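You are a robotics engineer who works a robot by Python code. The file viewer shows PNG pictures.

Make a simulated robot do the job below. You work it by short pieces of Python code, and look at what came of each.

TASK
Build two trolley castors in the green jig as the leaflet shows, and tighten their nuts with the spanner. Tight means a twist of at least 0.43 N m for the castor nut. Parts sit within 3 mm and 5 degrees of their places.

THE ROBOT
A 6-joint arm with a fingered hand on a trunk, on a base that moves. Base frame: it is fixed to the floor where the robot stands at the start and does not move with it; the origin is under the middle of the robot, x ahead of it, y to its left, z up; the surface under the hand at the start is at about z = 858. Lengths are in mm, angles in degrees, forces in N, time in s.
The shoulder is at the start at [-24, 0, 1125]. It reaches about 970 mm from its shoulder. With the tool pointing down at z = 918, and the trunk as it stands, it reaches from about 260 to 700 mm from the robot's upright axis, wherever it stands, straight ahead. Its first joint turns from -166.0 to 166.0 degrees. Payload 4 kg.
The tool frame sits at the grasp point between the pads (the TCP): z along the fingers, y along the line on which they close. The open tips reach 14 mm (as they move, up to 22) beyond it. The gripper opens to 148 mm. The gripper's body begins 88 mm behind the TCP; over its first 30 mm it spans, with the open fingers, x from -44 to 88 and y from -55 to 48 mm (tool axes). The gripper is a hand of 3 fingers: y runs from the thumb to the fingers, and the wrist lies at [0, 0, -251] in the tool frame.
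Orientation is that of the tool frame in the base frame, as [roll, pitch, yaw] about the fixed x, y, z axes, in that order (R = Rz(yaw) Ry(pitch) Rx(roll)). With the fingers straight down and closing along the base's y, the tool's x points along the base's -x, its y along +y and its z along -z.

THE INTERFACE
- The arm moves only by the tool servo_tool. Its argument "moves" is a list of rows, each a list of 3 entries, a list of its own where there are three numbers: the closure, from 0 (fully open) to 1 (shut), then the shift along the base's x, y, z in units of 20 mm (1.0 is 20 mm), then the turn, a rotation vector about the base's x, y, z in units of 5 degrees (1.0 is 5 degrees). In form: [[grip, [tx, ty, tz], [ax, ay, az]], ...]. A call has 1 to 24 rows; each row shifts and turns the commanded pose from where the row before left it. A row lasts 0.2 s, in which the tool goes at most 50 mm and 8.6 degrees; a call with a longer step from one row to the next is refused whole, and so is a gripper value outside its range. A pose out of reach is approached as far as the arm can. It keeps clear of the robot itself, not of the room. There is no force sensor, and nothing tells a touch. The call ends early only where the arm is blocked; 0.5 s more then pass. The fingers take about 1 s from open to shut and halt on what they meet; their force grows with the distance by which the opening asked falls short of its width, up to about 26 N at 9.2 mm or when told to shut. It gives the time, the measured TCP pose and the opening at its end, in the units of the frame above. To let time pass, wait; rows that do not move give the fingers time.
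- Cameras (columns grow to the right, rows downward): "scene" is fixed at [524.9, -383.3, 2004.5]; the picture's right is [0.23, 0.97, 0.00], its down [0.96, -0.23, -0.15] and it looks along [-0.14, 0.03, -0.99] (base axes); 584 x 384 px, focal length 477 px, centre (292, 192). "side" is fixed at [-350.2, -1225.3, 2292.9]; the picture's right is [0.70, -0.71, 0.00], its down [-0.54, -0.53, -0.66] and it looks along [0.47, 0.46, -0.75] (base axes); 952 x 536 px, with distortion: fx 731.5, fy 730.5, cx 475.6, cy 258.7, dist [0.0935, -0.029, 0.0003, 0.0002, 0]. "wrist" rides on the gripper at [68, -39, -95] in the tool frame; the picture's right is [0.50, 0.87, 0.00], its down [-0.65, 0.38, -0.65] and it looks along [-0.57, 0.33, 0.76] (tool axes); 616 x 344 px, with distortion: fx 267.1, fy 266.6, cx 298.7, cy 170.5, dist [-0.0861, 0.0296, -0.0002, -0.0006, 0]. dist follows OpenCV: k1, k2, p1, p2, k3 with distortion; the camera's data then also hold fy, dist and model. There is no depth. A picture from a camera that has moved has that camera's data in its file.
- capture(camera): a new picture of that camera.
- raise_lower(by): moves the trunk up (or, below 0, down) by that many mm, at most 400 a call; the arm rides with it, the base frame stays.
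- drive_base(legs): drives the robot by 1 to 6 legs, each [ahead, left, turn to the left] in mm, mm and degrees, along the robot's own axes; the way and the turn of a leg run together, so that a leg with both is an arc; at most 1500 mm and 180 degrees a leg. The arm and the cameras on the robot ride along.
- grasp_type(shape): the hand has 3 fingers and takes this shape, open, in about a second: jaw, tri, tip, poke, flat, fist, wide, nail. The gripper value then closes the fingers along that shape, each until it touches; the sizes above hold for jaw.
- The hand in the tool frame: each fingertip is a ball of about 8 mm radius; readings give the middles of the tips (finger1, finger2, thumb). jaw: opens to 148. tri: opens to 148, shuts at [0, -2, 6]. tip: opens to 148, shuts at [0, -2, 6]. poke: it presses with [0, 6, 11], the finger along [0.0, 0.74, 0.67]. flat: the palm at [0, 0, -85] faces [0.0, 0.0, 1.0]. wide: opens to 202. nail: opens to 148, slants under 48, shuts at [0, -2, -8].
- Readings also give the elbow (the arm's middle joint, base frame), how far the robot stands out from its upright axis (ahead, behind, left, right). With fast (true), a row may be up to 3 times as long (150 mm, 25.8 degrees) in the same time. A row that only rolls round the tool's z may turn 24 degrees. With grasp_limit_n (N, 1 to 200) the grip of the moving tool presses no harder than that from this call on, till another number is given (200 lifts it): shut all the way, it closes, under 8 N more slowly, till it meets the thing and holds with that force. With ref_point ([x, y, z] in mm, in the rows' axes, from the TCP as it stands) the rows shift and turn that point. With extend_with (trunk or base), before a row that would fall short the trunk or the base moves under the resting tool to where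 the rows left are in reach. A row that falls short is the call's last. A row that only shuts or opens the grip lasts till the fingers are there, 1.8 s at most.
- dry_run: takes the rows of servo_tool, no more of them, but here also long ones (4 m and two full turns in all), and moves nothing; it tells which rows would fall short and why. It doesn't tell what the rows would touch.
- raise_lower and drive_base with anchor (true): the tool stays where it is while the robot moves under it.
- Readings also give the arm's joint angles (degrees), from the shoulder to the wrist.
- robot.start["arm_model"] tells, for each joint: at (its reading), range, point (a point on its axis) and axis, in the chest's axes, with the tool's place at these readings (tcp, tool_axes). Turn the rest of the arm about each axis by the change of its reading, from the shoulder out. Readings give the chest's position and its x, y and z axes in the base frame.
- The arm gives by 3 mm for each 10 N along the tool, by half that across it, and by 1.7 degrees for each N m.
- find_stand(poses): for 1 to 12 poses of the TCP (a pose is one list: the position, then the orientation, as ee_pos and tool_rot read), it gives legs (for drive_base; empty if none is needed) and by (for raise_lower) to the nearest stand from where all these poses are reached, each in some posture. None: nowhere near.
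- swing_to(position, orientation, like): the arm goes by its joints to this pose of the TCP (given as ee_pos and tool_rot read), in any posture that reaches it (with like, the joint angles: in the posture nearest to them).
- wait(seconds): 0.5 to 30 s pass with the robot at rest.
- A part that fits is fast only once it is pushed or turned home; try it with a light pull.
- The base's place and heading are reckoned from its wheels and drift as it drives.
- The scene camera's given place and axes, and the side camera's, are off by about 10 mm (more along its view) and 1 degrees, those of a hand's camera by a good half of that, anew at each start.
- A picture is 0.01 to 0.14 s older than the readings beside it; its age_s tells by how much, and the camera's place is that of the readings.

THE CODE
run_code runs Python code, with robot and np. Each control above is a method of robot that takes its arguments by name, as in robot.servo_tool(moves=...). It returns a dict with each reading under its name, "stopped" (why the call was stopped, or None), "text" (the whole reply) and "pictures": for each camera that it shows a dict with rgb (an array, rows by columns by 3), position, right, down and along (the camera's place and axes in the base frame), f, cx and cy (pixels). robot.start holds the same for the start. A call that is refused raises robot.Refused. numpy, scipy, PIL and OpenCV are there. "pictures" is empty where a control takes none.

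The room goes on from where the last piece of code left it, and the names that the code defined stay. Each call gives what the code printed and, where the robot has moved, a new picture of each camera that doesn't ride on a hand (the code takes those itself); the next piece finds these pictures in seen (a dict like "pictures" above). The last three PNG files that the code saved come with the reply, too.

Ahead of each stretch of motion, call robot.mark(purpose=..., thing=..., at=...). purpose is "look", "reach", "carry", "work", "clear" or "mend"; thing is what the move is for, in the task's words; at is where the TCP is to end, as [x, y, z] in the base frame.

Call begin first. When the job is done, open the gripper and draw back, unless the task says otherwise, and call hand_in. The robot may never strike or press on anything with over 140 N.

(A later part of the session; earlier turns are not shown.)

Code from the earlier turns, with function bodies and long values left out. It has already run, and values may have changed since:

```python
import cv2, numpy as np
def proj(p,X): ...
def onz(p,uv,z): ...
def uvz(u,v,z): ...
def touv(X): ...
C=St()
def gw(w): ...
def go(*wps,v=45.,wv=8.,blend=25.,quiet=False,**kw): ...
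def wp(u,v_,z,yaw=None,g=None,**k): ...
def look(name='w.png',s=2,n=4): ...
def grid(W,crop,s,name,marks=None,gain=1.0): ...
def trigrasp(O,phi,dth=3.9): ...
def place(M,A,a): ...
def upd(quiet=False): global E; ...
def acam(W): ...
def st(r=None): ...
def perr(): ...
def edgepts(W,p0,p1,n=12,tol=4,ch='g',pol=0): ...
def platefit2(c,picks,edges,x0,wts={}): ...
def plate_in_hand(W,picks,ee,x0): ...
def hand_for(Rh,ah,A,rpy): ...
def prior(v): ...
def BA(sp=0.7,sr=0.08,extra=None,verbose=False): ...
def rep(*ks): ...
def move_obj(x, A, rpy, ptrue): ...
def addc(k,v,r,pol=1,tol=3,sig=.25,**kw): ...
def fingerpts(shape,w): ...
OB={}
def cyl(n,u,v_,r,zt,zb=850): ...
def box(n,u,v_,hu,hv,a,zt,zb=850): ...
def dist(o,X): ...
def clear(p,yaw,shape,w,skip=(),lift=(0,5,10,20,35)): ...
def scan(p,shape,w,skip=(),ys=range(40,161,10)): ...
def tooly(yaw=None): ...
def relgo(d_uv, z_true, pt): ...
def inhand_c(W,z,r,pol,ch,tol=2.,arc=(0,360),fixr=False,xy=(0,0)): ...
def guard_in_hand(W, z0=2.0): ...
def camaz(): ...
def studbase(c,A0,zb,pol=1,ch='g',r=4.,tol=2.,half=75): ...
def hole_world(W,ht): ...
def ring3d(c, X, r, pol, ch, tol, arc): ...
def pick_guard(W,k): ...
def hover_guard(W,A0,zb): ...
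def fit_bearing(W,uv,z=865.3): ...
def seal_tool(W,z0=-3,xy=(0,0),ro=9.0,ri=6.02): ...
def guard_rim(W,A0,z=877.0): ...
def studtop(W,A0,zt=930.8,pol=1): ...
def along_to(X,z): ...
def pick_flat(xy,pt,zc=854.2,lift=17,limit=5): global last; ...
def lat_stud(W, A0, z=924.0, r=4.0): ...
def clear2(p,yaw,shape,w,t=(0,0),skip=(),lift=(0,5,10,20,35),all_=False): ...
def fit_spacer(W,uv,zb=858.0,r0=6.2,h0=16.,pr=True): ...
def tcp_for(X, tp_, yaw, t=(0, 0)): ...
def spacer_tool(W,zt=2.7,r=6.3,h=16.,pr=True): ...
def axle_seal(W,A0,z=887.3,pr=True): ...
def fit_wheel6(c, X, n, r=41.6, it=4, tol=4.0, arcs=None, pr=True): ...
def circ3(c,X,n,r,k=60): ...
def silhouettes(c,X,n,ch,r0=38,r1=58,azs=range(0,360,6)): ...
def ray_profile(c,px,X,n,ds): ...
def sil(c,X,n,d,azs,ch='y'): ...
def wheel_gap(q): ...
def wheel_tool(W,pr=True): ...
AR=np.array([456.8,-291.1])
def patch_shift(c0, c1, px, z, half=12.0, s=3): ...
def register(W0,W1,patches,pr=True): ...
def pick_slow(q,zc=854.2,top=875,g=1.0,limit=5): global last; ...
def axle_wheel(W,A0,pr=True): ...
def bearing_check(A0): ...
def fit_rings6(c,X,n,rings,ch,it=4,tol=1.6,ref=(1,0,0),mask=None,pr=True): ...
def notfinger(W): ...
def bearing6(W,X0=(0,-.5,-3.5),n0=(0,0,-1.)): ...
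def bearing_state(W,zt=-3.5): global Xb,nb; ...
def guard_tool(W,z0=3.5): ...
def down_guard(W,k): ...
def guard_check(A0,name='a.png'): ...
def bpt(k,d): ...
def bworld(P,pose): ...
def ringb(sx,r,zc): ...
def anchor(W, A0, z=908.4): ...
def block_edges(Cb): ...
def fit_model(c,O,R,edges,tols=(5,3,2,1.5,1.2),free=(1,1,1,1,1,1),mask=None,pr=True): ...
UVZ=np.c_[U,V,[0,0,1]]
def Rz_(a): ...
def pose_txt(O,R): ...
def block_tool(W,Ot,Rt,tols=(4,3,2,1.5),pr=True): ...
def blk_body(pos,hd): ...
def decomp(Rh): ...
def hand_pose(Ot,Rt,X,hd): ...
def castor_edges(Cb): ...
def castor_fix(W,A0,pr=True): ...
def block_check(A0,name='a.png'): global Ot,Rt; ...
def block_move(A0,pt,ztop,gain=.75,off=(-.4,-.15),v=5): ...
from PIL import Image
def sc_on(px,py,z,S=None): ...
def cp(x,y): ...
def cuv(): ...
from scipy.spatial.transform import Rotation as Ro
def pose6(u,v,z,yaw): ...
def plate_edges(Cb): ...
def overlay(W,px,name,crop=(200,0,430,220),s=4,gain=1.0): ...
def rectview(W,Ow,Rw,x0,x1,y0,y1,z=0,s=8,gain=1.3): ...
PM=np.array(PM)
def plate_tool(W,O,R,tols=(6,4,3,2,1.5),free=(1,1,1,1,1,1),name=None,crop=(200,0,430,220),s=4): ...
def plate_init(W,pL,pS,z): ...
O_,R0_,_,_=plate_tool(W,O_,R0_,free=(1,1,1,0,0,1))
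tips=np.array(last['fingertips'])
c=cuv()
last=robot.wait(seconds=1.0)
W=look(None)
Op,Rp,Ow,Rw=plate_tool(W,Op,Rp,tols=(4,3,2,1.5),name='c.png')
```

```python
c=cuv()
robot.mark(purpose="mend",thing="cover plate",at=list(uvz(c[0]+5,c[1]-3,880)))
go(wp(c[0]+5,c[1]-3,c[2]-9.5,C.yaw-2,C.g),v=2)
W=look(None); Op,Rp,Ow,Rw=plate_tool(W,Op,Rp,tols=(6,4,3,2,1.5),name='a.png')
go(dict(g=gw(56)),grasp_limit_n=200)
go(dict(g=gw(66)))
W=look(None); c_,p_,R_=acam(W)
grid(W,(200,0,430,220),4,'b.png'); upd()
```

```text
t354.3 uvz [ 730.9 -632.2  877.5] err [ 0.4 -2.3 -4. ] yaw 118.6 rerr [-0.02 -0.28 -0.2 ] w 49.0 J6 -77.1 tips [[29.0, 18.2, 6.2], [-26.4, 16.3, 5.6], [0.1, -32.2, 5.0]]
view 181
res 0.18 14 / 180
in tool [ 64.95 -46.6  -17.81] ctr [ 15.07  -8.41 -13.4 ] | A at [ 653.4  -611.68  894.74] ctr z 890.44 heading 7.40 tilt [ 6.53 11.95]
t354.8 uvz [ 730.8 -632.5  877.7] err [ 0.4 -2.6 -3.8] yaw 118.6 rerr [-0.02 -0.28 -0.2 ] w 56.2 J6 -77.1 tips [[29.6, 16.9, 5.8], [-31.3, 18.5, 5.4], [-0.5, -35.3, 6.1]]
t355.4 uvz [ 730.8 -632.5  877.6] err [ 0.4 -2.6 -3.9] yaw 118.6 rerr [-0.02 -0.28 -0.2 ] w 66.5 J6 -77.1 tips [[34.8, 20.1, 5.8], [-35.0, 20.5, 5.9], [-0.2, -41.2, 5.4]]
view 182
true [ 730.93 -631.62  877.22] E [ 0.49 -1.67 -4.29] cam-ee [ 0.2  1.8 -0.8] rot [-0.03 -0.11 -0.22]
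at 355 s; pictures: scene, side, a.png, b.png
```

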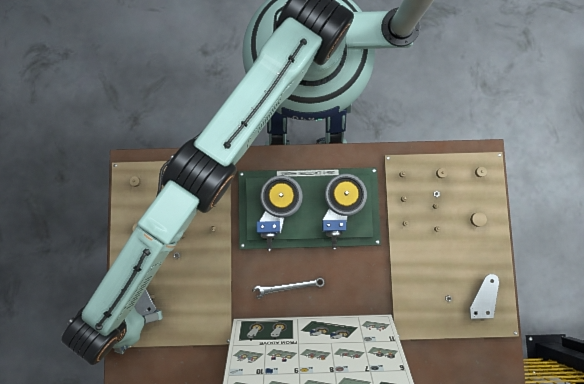

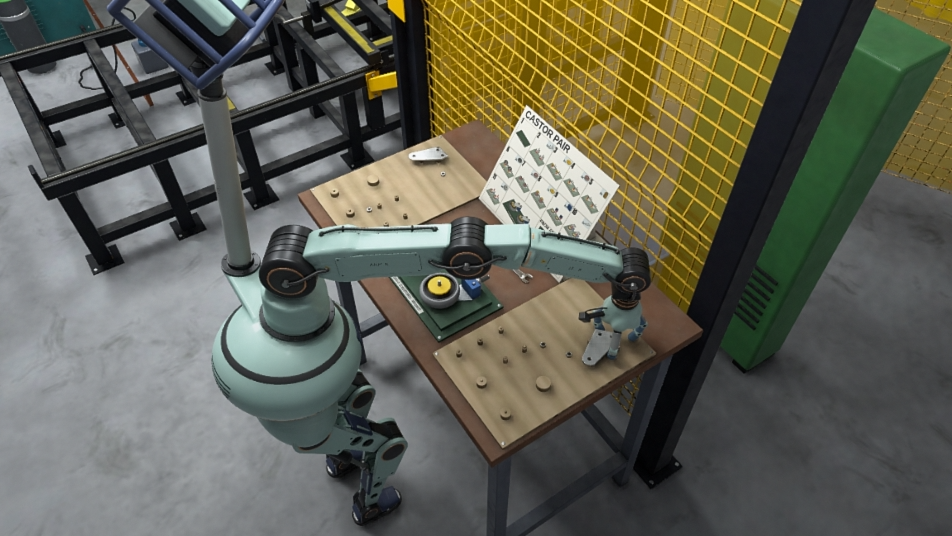

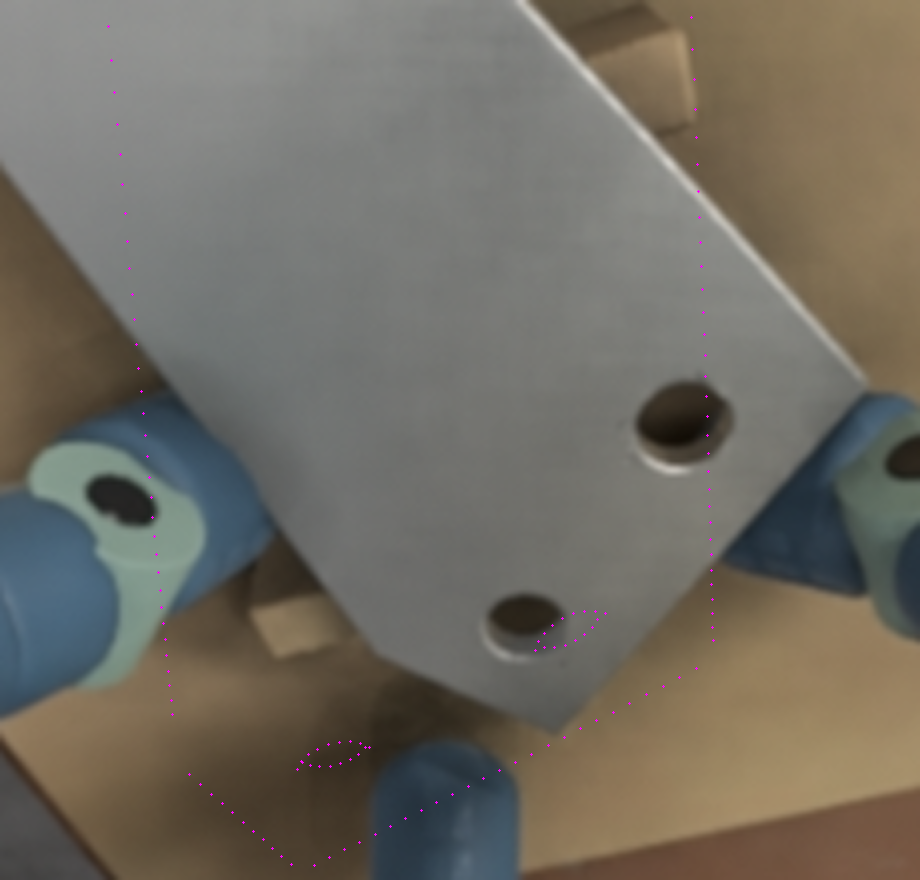

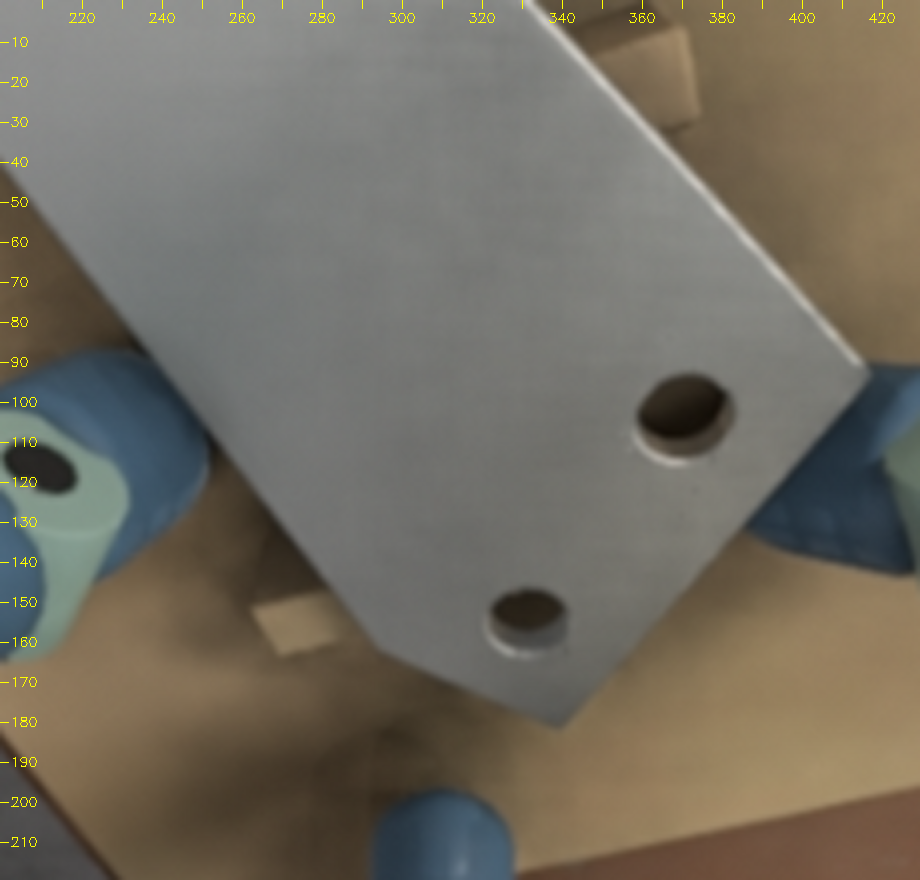

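```python
W=look('a.png'); c_,p_,R_=acam(W)
pts=np.array([[72,-16,0],[72,-44,0],[84,-4,0],[84,-56,0],[60,-56,0]],float)
pix=np.array([[371,104],[331.5,155],[417.5,93],[339.5,181.5],[293.5,162]],float)
from scipy.optimize import least_squares
def pnp_fit(c_,pts,pix,O0,R0):
    def f(x): return (proj(c_,O0+x[:3]+pts@(Ro.from_rotvec(x[3:]).as_matrix()@R0).T)-pix).ravel()
    r=least_squares(f,np.zeros(6)); print('pnp',np.abs(r.fun).max().round(2))
    return O0+r.x[:3],Ro.from_rotvec(r.x[3:]).as_matrix()@R0
Ow,Rw=pnp_fit(c_,pts,pix,uvz(670,-650,878),UVZ@Rz_(40))
Op,Rp,Ow,Rw=plate_tool(W,R_.T@(Ow-p_),R_.T@Rw,tols=(4,3,2,1.5),name='b.png',crop=(140,0,460,220),s=3)
for q in PM: print(q,touv(Ow+Rw@np.r_[q,-5]).round(1))
for t_ in last['fingertips']: print('tip',touv(p_+R_@np.array(t_)).round(1),((np.array(t_)-Op)@Rp).round(1))
for q in ((370,6),(374,29),(263,151),(270,163),(281,148)): print(touv(onz(c_,q,873)).round(1))
S=seen['side']['rgb']; Image.fromarray(S[300:400,540:680]).resize((140*7,100*7),Image.BICUBIC).save('c.png')
```

```text
view 183
pnp 0.56
res 0.09 101 / 180
in tool [ 47.22 -70.67   1.17] ctr [ 29.1  -10.43  -1.59] | A at [ 646.47 -641.08  875.91] ctr z 878.76 heading 43.58 tilt [-1.34 -3.42]
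[ 3.4 15.8] [ 638.1 -627.   871.5]
[84. -4.] [ 710.1 -585.9  875.7]
[ 84. -56.] [ 746.  -623.5  874.3]
[ 60. -56.] [ 728.6 -640.   872.9]
[-10.7 -13.1] [ 647.9 -657.6  869.9]
[-15.7  -3.7] [ 637.8 -654.3  869.9]
[-15.7   7.8] [ 629.8 -645.9  870.2]
[-7.6 15.2] [ 630.6 -635.   870.9]
tip [ 723.9 -592.1  871.4] [ 89.5 -18.1  -9.2]
tip [ 769.2 -645.2  871.4] [ 85.7 -87.8  -7.1]
tip [ 699.6 -658.3  871.8] [ 26.3 -49.2  -4.3]
[ 678.  -596.4  873. ]
[ 685.4 -596.4  873. ]
[ 721.1 -653.4  873. ]
[ 728.8 -653.1  873. ]
[ 722.2 -644.8  873. ]
at 355 s; pictures: a.png, b.png, c.png
```

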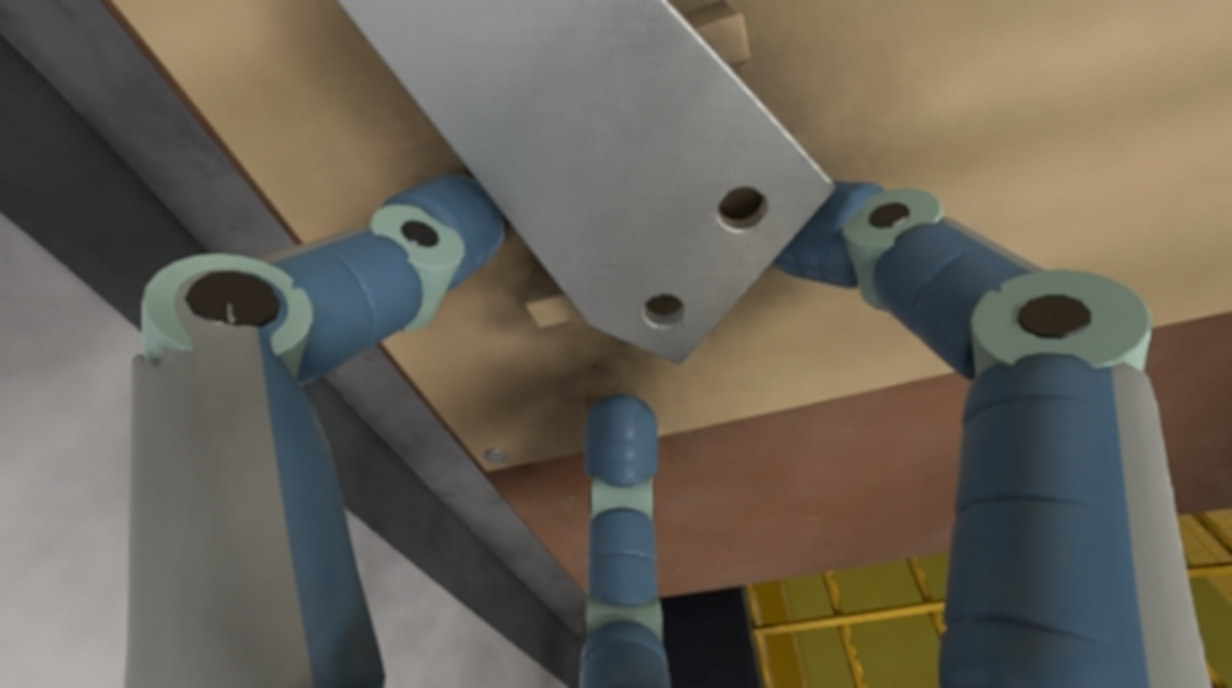

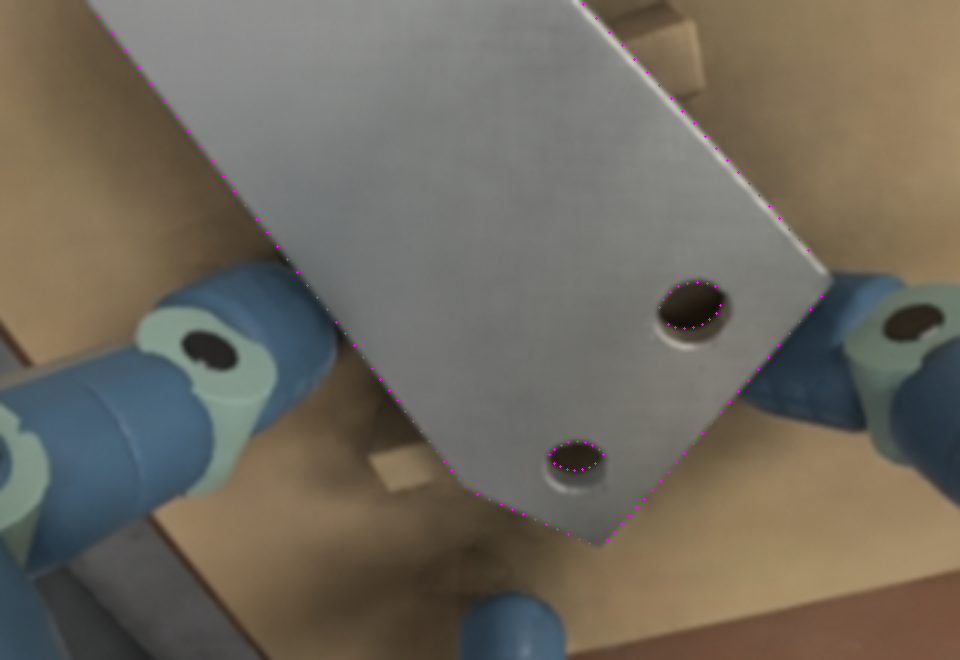

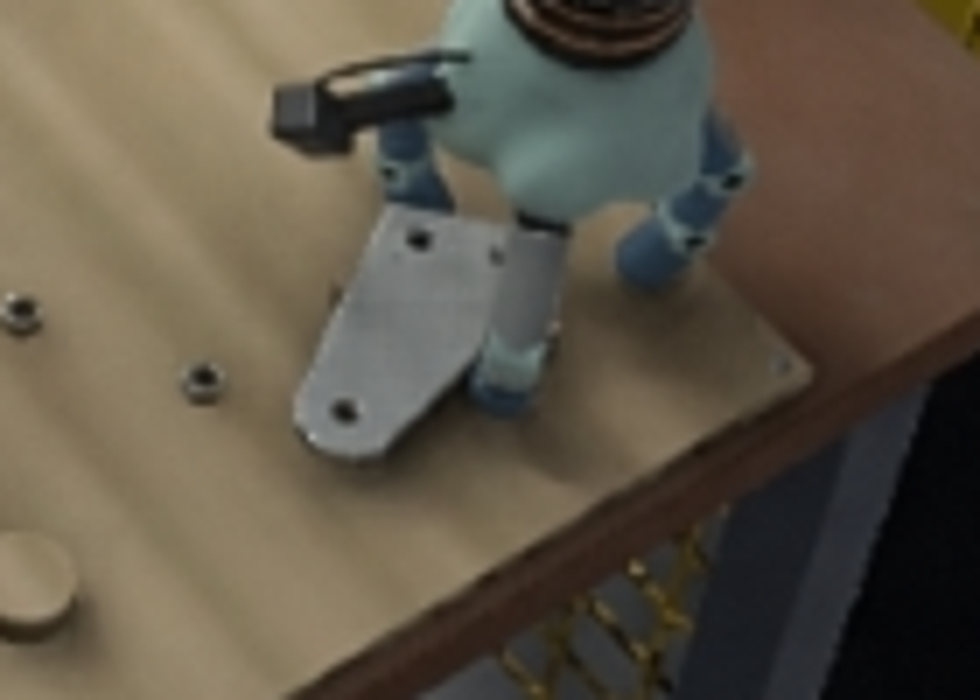

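```python
OB.pop('cpR',None)
OB['barR1']=('b',682,-610.5,4,14.5,0,850,873); OB['barR2']=('b',725,-631,4,22.5,0,850,873)
c=cuv()
robot.mark(purpose="mend",thing="cover plate",at=list(uvz(c[0]+4,c[1]+19,880)))
go(dict(g=gw(74)))
go(wp(c[0]+1,c[1]+4,c[2],C.yaw,gw(82),v=1.5,b=1),wp(c[0]+2,c[1]+8,c[2]+2.5,C.yaw,gw(82),v=2,b=1),wp(c[0]+4,c[1]+20,c[2]+2.5,C.yaw,gw(82),v=2),v=2)
W=look('a.png'); c_,p_,R_=acam(W); upd()
grid(W,(140,0,460,220),3,'b.png')
```

```text
t356.0 uvz [ 730.8 -632.5  877.6] err [ 0.4 -2.6 -3.9] yaw 118.6 rerr [-0.02 -0.28 -0.2 ] w 73.3 J6 -77.1 tips [[39.0, 22.2, 4.4], [-37.2, 21.7, 5.4], [-0.2, -45.3, 5.1]]
t358.9 uvz [ 734.8 -612.1  880.4] err [ 0.4 -2.1 -3.6] yaw 118.6 rerr [ 0.06 -0.08  0.  ] w 81.2 J6 -75.9 tips [[40.7, 24.3, 4.4], [-41.8, 24.5, 6.0], [-0.2, -49.3, 7.0]]
view 184
true [ 734.92 -611.59  880.15] E [ 0.47 -1.63 -3.87] cam-ee [ 0.2  1.  -0.5] rot [-0.06 -0.13 -0.17]
at 359 s; pictures: scene, side, a.png, b.png
```

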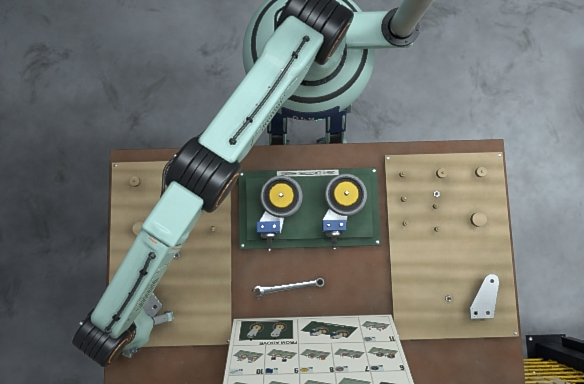

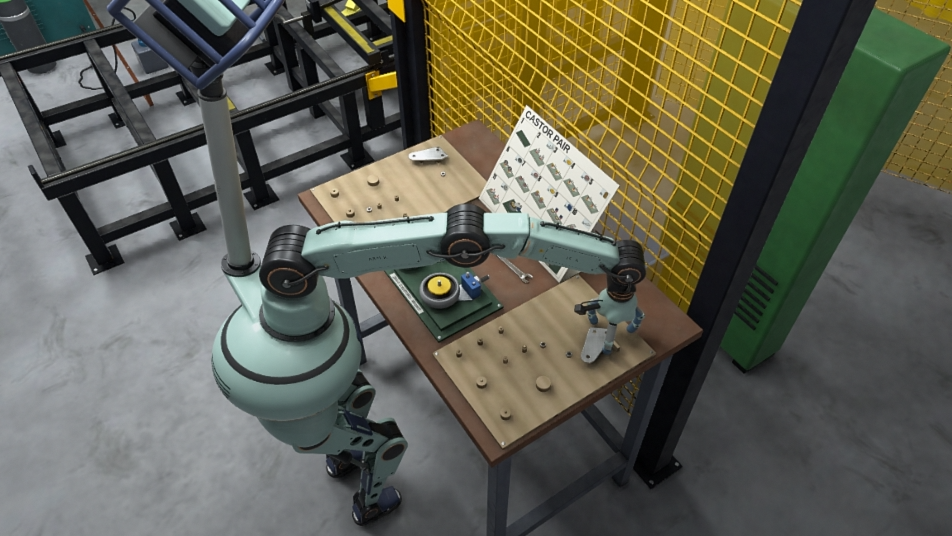

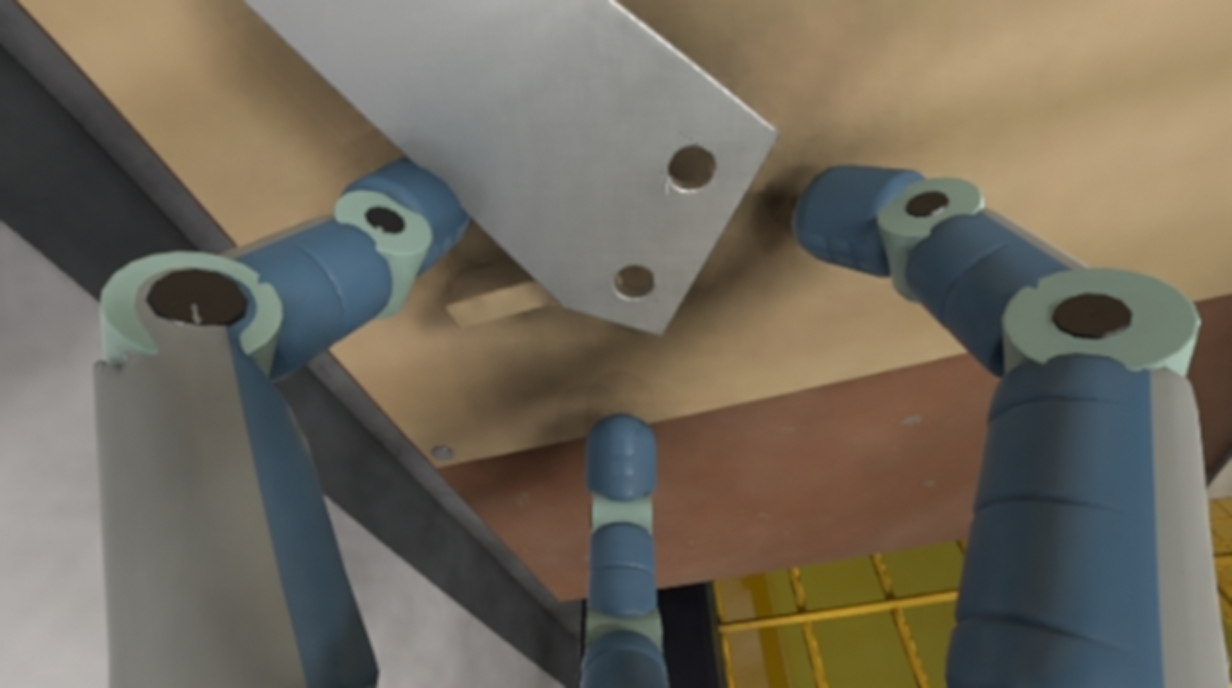

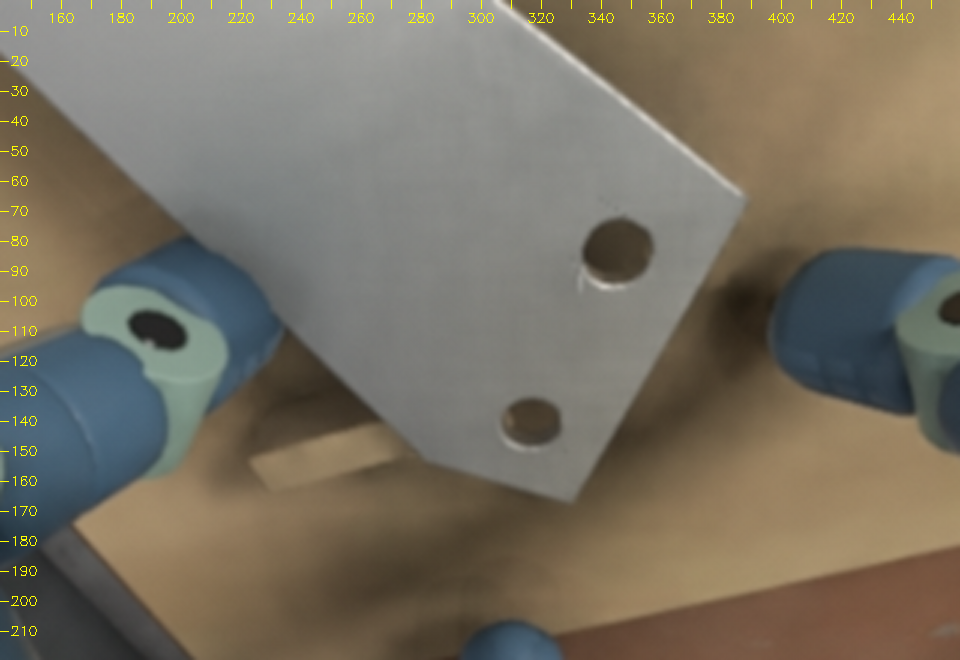

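```python
pix=np.array([[346,84],[316.5,141],[388,66.5],[330.5,167.5],[281,153]],float)
Ow,Rw=pnp_fit(c_,pts,pix,uvz(650,-635,878),UVZ@Rz_(50))
Op,Rp,Ow,Rw=plate_tool(W,R_.T@(Ow-p_),R_.T@Rw,tols=(4,3,2,1.5),name='b.png',crop=(140,0,460,220),s=3)
COM=np.array([40.2,-17,0])
print('COM',touv(Ow+Rw@COM).round(1))
for q in PM: print(q,touv(Ow+Rw@np.r_[q,-5]).round(1))
for t_ in last['fingertips']: print('tip',touv(p_+R_@np.array(t_)).round(1),((np.array(t_)-Op)@Rp).round(1))
for q in ((223,154),(231,163),(262,141),(274,152)): print(touv(onz(c_,q,873)).round(1))
```

```text
pnp 1.08
res 0.12 98 / 181
in tool [ 38.03 -82.49   3.12] ctr [ 27.34 -20.44   3.41] | A at [ 647.37 -635.77  876.85] ctr z 876.65 heading 50.58 tilt [-0.07  0.48]
COM [ 686.  -615.5  876.7]
[ 3.4 15.8] [ 637.3 -623.1  871.7]
[84. -4.] [ 703.8 -573.5  871.4]
[ 84. -56.] [ 744.  -606.5  871.7]
[ 60. -56.] [ 728.7 -625.   871.9]
[-10.7 -13.1] [ 650.7 -652.4  872. ]
[-15.7  -3.7] [ 640.3 -650.3  872. ]
[-15.7   7.8] [ 631.4 -643.   871.9]
[-7.6 15.2] [ 630.8 -632.   871.8]
tip [ 727.2 -564.8  875.7] [105.5 -16.6  -0.7]
tip [ 780.6 -627.7  874.3] [ 90.9 -97.8  -2.7]
tip [ 697.4 -643.6  873.1] [ 25.8 -43.6  -3.9]
[ 722.4 -653.7  873. ]
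[ 728.7 -652.8  873. ]
[ 721.6 -632.6  873. ]
[ 729.3 -629.8  873. ]
at 359 s; pictures: b.png
```

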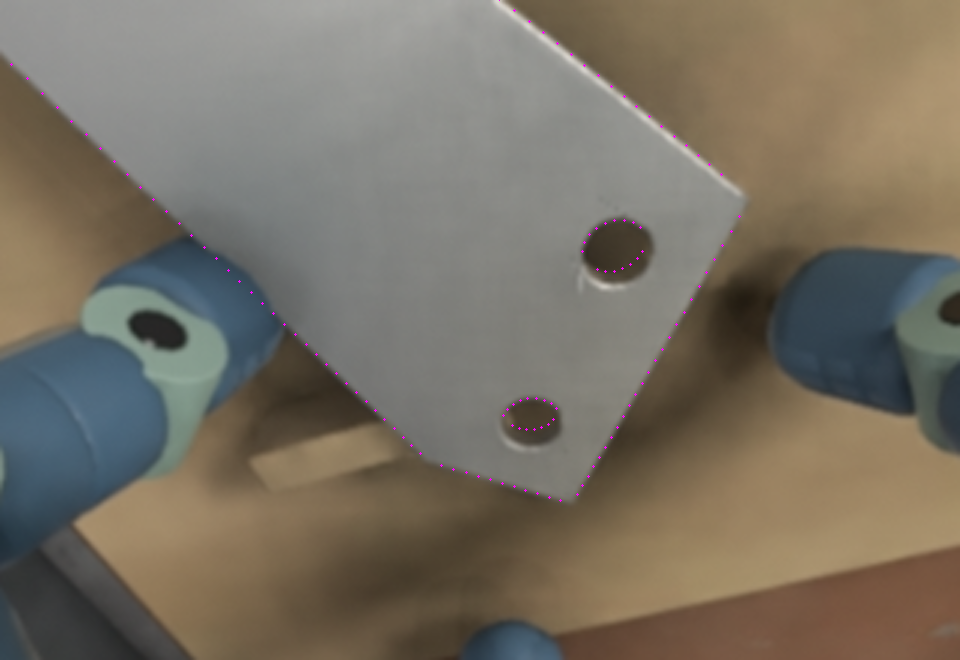

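```python
g_=trigrasp(place(PM,(0,0),0),-22,dth=0); print(g_)
GC=np.r_[g_[0][:2],0]
G=touv(Ow+Rw@GC); hd=50.6; yw=hd-22+138.25
c=cuv()
robot.mark(purpose="reach",thing="cover plate",at=list(uvz(G[0],G[1],881)))
go(wp(c[0],c[1]-3,c[2]+1,C.yaw,C.g,v=3,b=1),wp(c[0],c[1]-4,903,C.yaw,C.g,v=8,b=6),wp(G[0]-0.3,G[1]+1.2,903,yw,gw(68),v=10,b=3),wp(G[0]-0.3,G[1]+1.2,897,yw,gw(68),v=5),v=10)
robot.wait(seconds=0.5); upd()
W=look(None); c_,p_,R_=acam(W)
Op,Rp,Ow,Rw=plate_tool(W,R_.T@(Ow-p_),R_.T@Rw,name='b.png')
r=plate_tool(W,Op,R_.T@UVZ@Rz_(hd),free=(1,1,1,0,0,1))
```

```text
(array([ 58.15596361, -24.31213355,  36.50196908]), [array([53.07587138, 11.83460087]), array([ 92.        , -37.98601184]), array([ 29.39201945, -46.78498969])])
t361.4 uvz [ 703.9 -607.3  892.3] err [ 1.1 -2.2 -4.7] yaw 166.8 rerr [-0.1   0.   -0.55] w 67.7 J6 -125.6 tips [[35.9, 20.8, 6.2], [-36.4, 20.4, 6.5], [-0.1, -42.2, 5.3]]
true [ 703.67 -606.07  891.96] E [ 0.89 -0.99 -5.04] cam-ee [-0.5  2.4 -0.7] rot [-0.04  0.05 -0.61]
view 185
res 0.15 121 / 182
in tool [ 56.15 -30.65  13.43] ctr [ 1.51  0.77 14.44] | A at [ 646.47 -634.74  878.59] ctr z 877.53 heading 50.58 tilt [0.72 0.71]
res 0.3 14 / 181
in tool [ 57.12 -28.02  11.14] ctr [ -3.75 -11.62  11.09] | A at [ 645.59 -632.08  880.88] ctr z 880.88 heading 35.75 tilt [-0.  0.]
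at 362 s; pictures: scene, side, b.png
```

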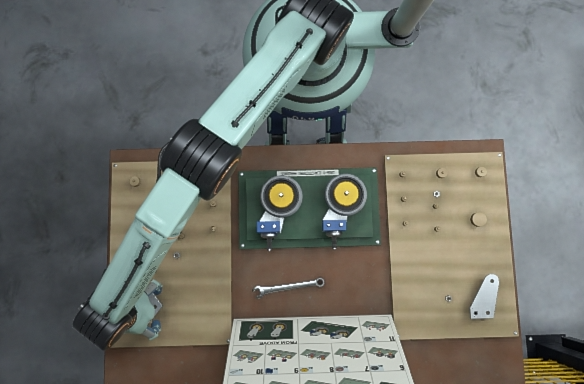

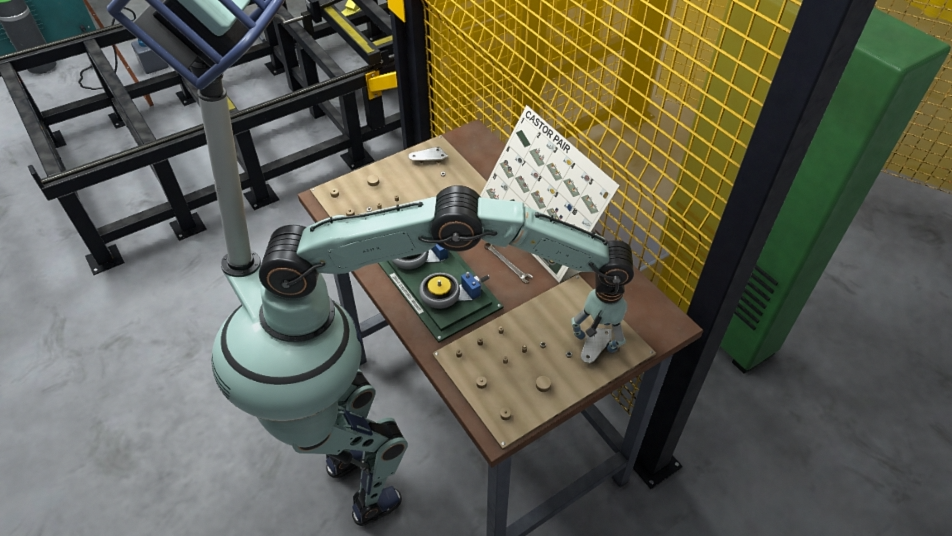

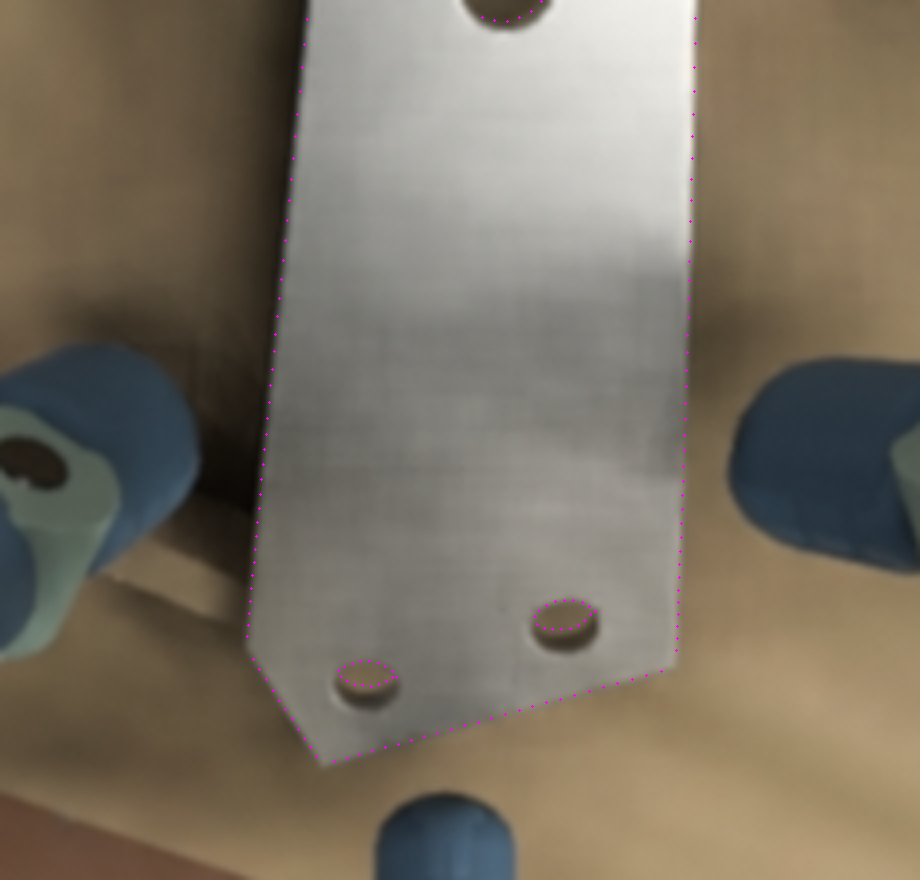

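```python
def Rzd(a): return Ro.from_euler('z',a,degrees=True).as_matrix()
az=np.radians(hd-22); T2=np.array([-31,18,5.7])
for s_ in (1,-1): print(s_,-np.array(tcp_for((0,0,0),T2,yw,(s_*2*np.cos(az),s_*2*np.sin(az)))).round(2))
sg=1 if -tcp_for((0,0,0),T2,yw,(2*np.cos(az),2*np.sin(az)))[2]>-5.7 else -1
tt=(sg*2*np.cos(az),sg*2*np.sin(az)); print(tt)
Op,Rp,Ow,Rw=plate_tool(W,Op,R_.T@UVZ@Rzd(hd),free=(1,1,1,0,0,1))
d=touv(Ow+Rw@GC)-touv(p_); print(d)
c=cuv()
go(wp(c[0]+d[0]*0.8,c[1]+d[1]*0.8,c[2]+d[2]+3.0,yw+0.4,gw(63),t=tt),v=3)
robot.wait(seconds=0.5); upd()
W=look(None); c_,p_,R_=acam(W)
Op,Rp,Ow,Rw=plate_tool(W,R_.T@(Ow-p_),R_.T@Rw,name='b.png',free=(1,1,1,0,0,1))
def tipsin(Op,Rp):
    T=(np.array(last['fingertips'])-Op)@Rp
    d=[T[0,:2]@[0.2386,0.9711]-16.16,T[1,0]-84,T[2,:2]@[-0.5187,-0.855]-16.76]
    print('tips',T.round(1).tolist(),'gap',np.round(d,1))
last=robot.wait(seconds=0.5); tipsin(Op,Rp)
```

```text
1 [31.34 17.41 -5.69]
-1 [31.53 17.06 -5.7 ]
(np.float64(1.755965950855961), np.float64(0.9573837158812136))
res 0.2 119 / 182
in tool [ 56.5  -30.79  14.43] ctr [ 1.83  0.58 14.36] | A at [ 646.11 -634.86  877.6 ] ctr z 877.60 heading 50.52 tilt [-0.  0.]
[ -1.81993019   0.63780462 -14.36336035]
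t363.0 uvz [ 702.2 -607.1  882.3] err [ 0.8 -2.6 -3.3] yaw 167.2 rerr [-0.34  0.02 -0.56] w 64.4 J6 -126.5 tips [[34.0, 19.8, 6.4], [-33.9, 20.3, 5.9], [0.5, -39.3, 6.4]]
true [ 702.58 -606.59  882.46] E [ 1.25 -2.01 -3.17] cam-ee [0.8 1.1 0.3] rot [-0.29  0.04 -0.43]
view 186
res 0.23 127 / 182
in tool [ 55.01 -29.98   4.97] ctr [0.06 0.89 4.77] | A at [ 646.75 -635.06  877.72] ctr z 877.72 heading 50.58 tilt [-0.  0.]
tips [[52.2, 14.1, -0.5], [94.4, -39.1, -1.2], [26.2, -48.6, -2.6]] gap [10.  10.4 11.2]
at 364 s; pictures: scene, side, b.png
```

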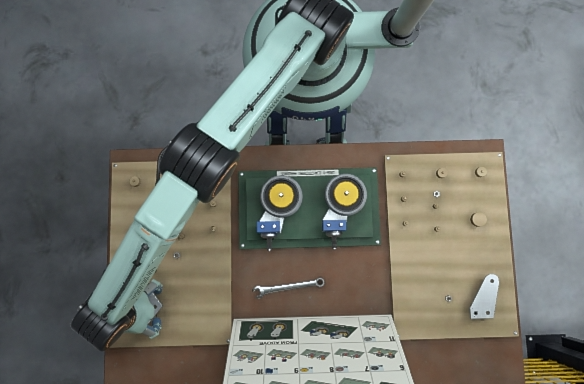

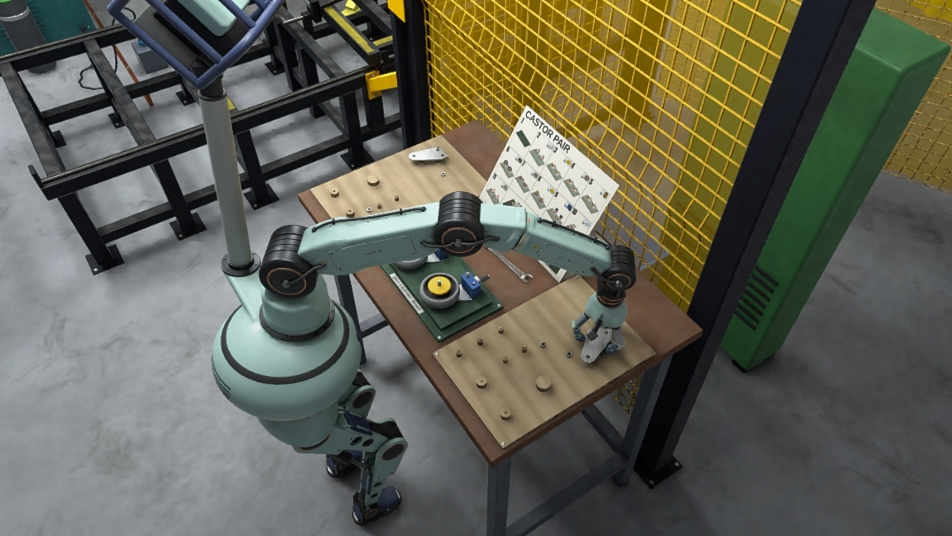

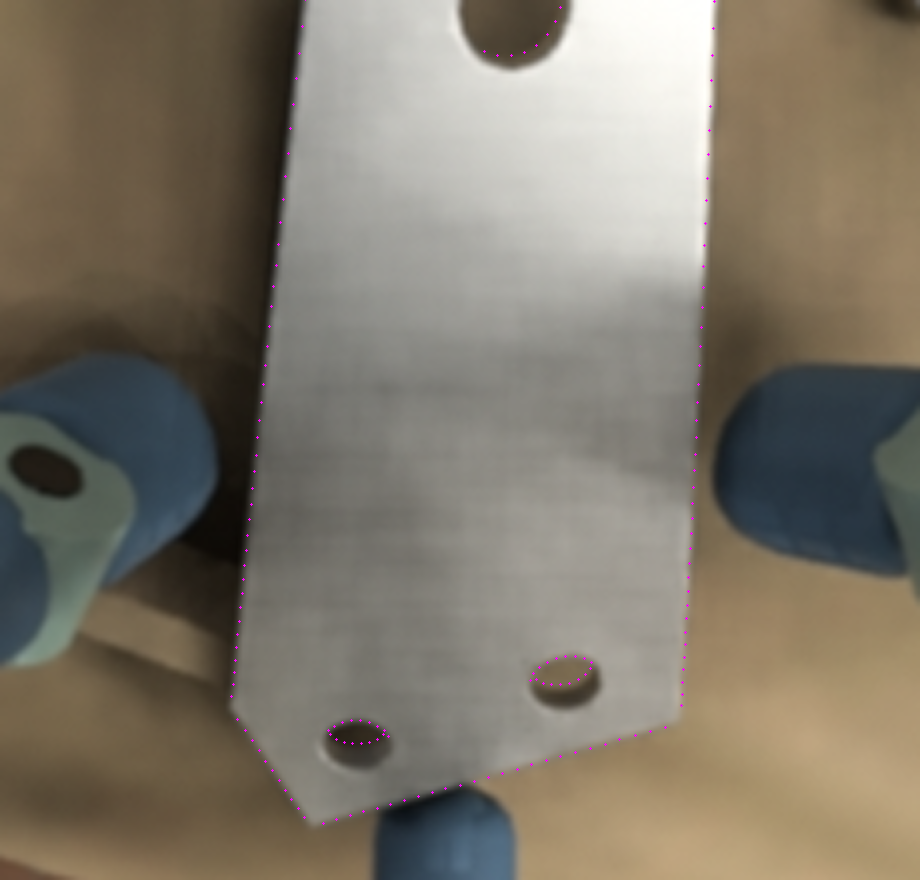

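```python
tt=(2*np.sin(az),-2*np.cos(az))
c=cuv()
go(wp(c[0]-0.2,c[1]+0.6,c[2]-1.0,C.yaw,C.g,t=tt),v=2)
last=robot.wait(seconds=0.5); upd()
W=look(None); c_,p_,R_=acam(W)
Op,Rp,Ow,Rw=plate_tool(W,R_.T@(Ow-p_),R_.T@Rw,free=(1,1,1,0,0,1))
tipsin(Op,Rp)
```

```text
t364.5 uvz [ 701.  -606.2  883. ] err [-0.1 -2.3 -1.6] yaw 167.2 rerr [-0.09 -0.26 -0.44] w 64.4 J6 -128.1 tips [[34.0, 19.8, 6.4], [-33.9, 20.3, 5.9], [0.5, -39.3, 6.4]]
true [ 701.7  -605.53  882.16] E [ 0.58 -1.56 -2.48] cam-ee [ 0.7  1.3 -1.3] rot [-0.04 -0.05 -0.43]
view 187
res 0.22 115 / 182
in tool [ 55.36 -30.59   1.94] ctr [0.4  0.2  4.17] | A at [ 645.7  -634.69  877.98] ctr z 877.98 heading 50.52 tilt [-0. -0.]
tips [[53.0, 14.2, -3.0], [95.2, -39.0, -0.3], [27.1, -48.6, -2.9]] gap [10.3 11.2 10.8]
at 365 s; pictures: scene, side
```

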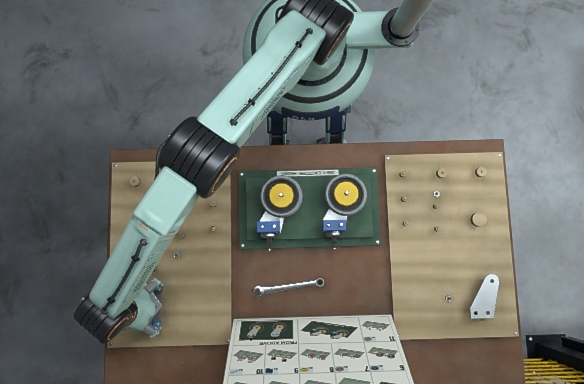

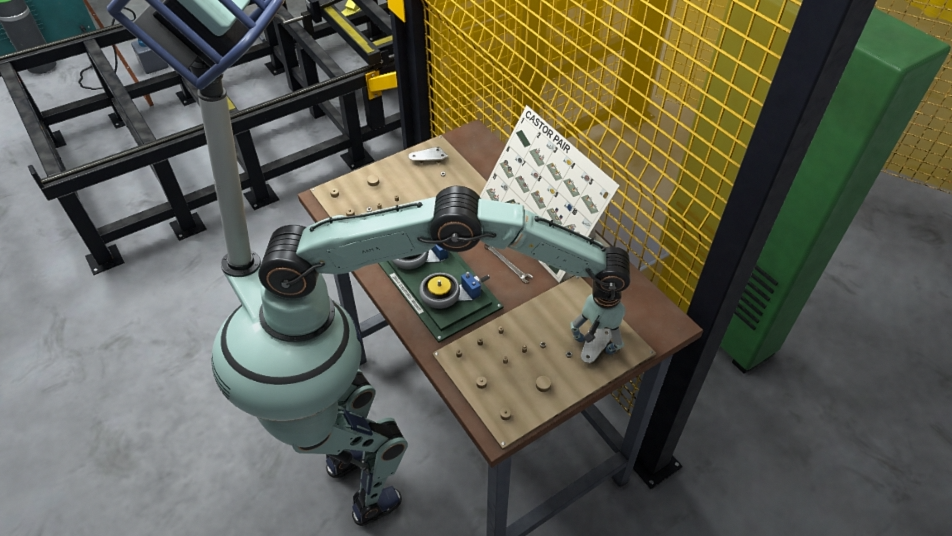

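```python
go(dict(g=gw(46)),grasp_limit_n=5)
W=look(None)
Op,Rp,Ow,Rw=plate_tool(W,Op,Rp,tols=(8,6,4,3,2,1.5),name='b.png'); tipsin(Op,Rp)
last=robot.wait(seconds=0.5); st()
W=look(None)
Op,Rp,Ow,Rw=plate_tool(W,Op,Rp,name='c.png'); tipsin(Op,Rp)
```

```text
t366.2 uvz [ 701.4 -606.2  882.7] err [ 0.3 -2.2 -1.9] yaw 167.2 rerr [-0.09 -0.26 -0.44] w 52.9 J6 -128.1 tips [[29.9, 18.5, 5.9], [-29.0, 16.2, 6.3], [-0.3, -34.8, 6.0]]
view 188
res 0.14 110 / 182
in tool [ 55.7  -30.12   0.91] ctr [ 0.08 -0.63  4.16] | A at [ 645.47 -634.2   878.91] ctr z 877.88 heading 49.20 tilt [0.66 0.77]
tips [[54.1, 10.8, -2.4], [89.7, -36.1, -0.4], [32.1, -46.3, -2.9]] gap [7.3 5.7 6.2]
t366.7 uvz [ 701.4 -606.2  882.6] err [ 0.3 -2.2 -2. ] yaw 167.2 rerr [-0.09 -0.26 -0.44] w 53.6 J6 -128.1 tips [[29.9, 18.5, 5.9], [-28.3, 17.0, 6.2], [-0.2, -35.2, 5.5]]
view 189
res 0.12 110 / 182
in tool [ 55.82 -30.09   0.88] ctr [ 0.19 -0.62  4.02] | A at [ 645.31 -634.21  878.84] ctr z 877.92 heading 49.18 tilt [0.54 0.78]
tips [[54.2, 10.8, -2.5], [89.9, -35.2, -0.5], [31.8, -46.6, -2.5]] gap [7.2 5.9 6.6]
at 367 s; pictures: scene, side, b.png, c.png
```

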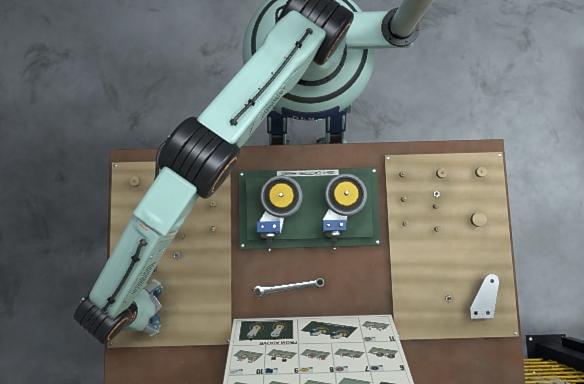

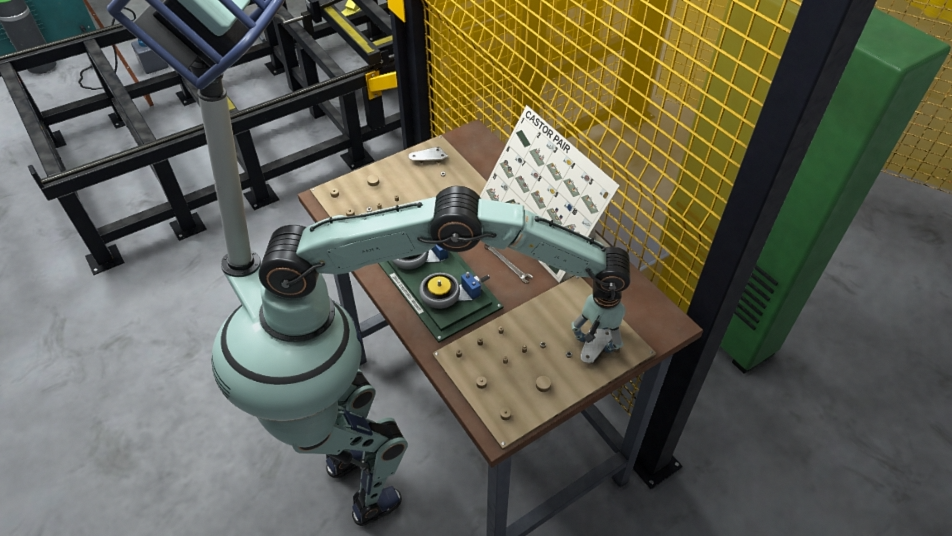

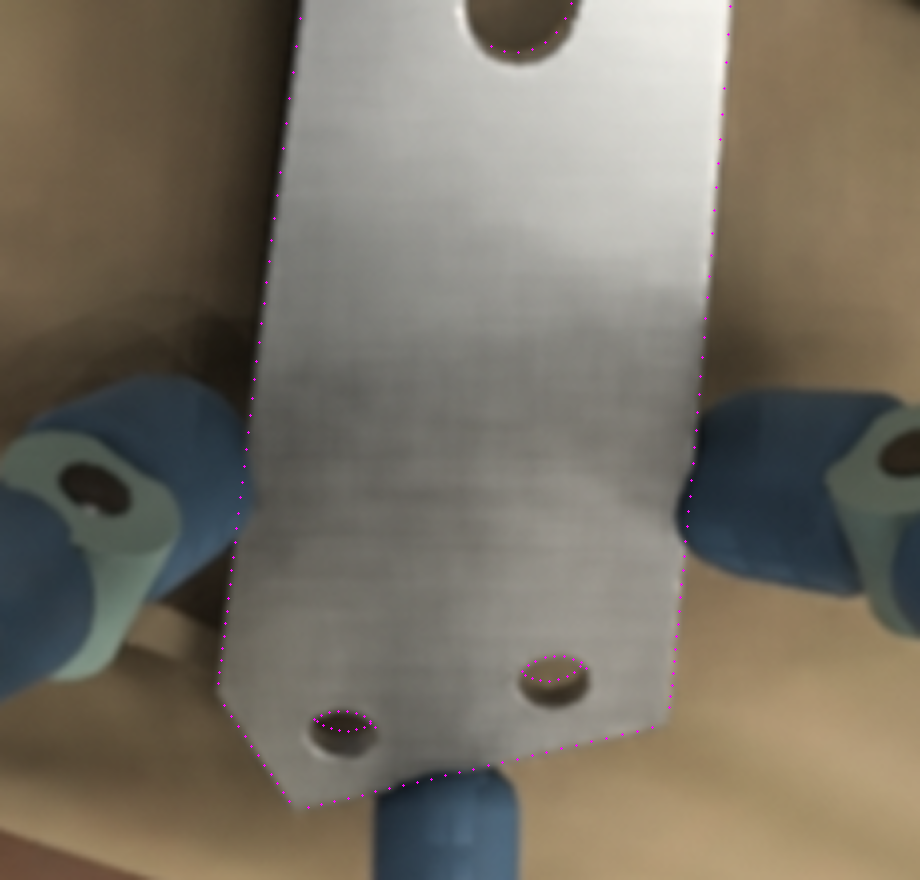

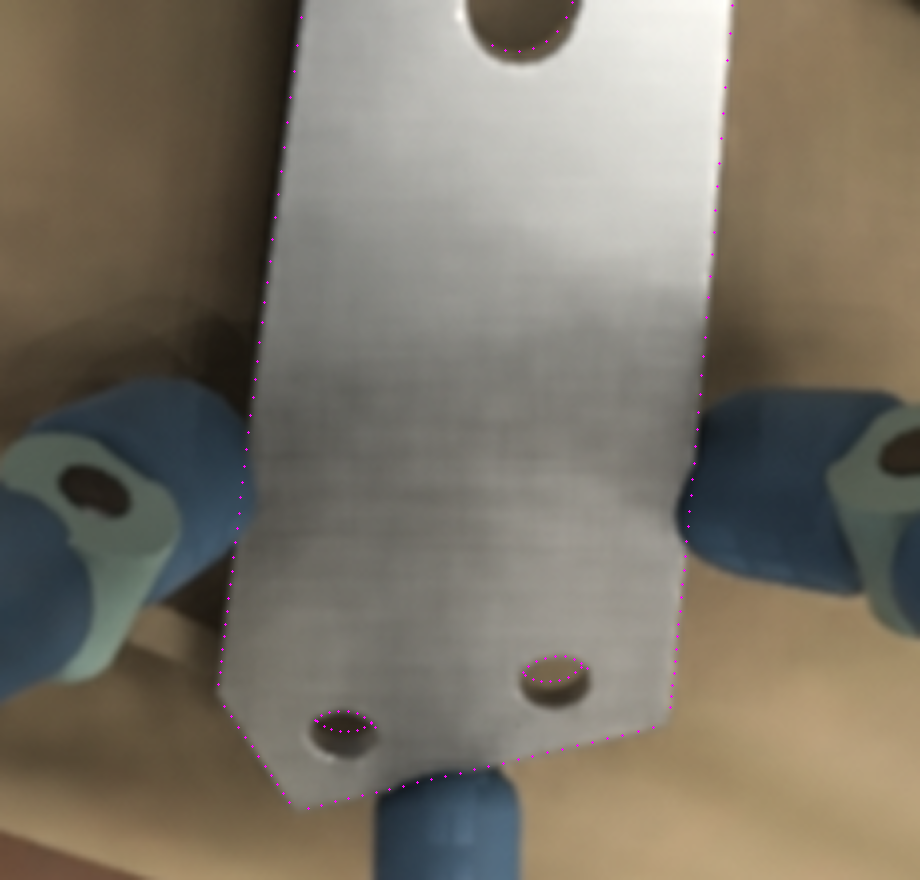

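```python
c=cuv()
robot.mark(purpose="carry",thing="cover plate",at=list(uvz(AR[0]+58,AR[1]-24,928)))
go(wp(c[0],c[1],c[2]+3,C.yaw,C.g,t=tt,v=1.2,b=0.5),wp(c[0]+3,c[1]+1,c[2]+7,C.yaw,C.g,t=tt,v=2),v=2)
W=look(None); Op,Rp,Ow,Rw=plate_tool(W,Op,Rp,name='b.png'); tipsin(Op,Rp)
last=robot.wait(seconds=1.0); st()
W=look(None); Op,Rp,Ow,Rw=plate_tool(W,Op,Rp,name='c.png'); tipsin(Op,Rp)
```

```text
t368.1 uvz [ 704.4 -605.7  888.7] err [ 0.3 -2.8 -2.9] yaw 167.2 rerr [ 0.01 -0.26 -0.43] w 53.7 J6 -127.8 tips [[30.0, 17.1, 5.8], [-28.3, 17.0, 6.2], [0.2, -34.7, 6.2]]
view 190
res 0.14 102 / 182
in tool [ 55.91 -30.27   2.01] ctr [ 0.3  -0.67  4.33] | A at [ 648.73 -634.3   884.  ] ctr z 883.91 heading 49.30 tilt [-0.14  0.47]
tips [[53.2, 9.9, -1.9], [90.0, -35.3, -0.6], [32.0, -45.9, -2.7]] gap [6.2 6.  5.9]
t369.1 uvz [ 704.4 -605.8  889.2] err [ 0.3 -2.9 -2.4] yaw 167.2 rerr [ 0.01 -0.26 -0.43] w 54.0 J6 -127.8 tips [[30.0, 17.1, 5.8], [-28.3, 17.0, 6.2], [0.2, -34.7, 6.2]]
view 191
res 0.14 102 / 182
in tool [ 55.85 -31.12   2.09] ctr [ 0.54 -0.98  4.32] | A at [ 648.3  -635.29  884.72] ctr z 884.69 heading 49.89 tilt [-0.15  0.36]
tips [[53.9, 10.0, -1.9], [90.3, -35.6, -0.7], [32.1, -45.7, -2.6]] gap [6.4 6.3 5.6]
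at 369 s; pictures: scene, side, b.png, c.png
```

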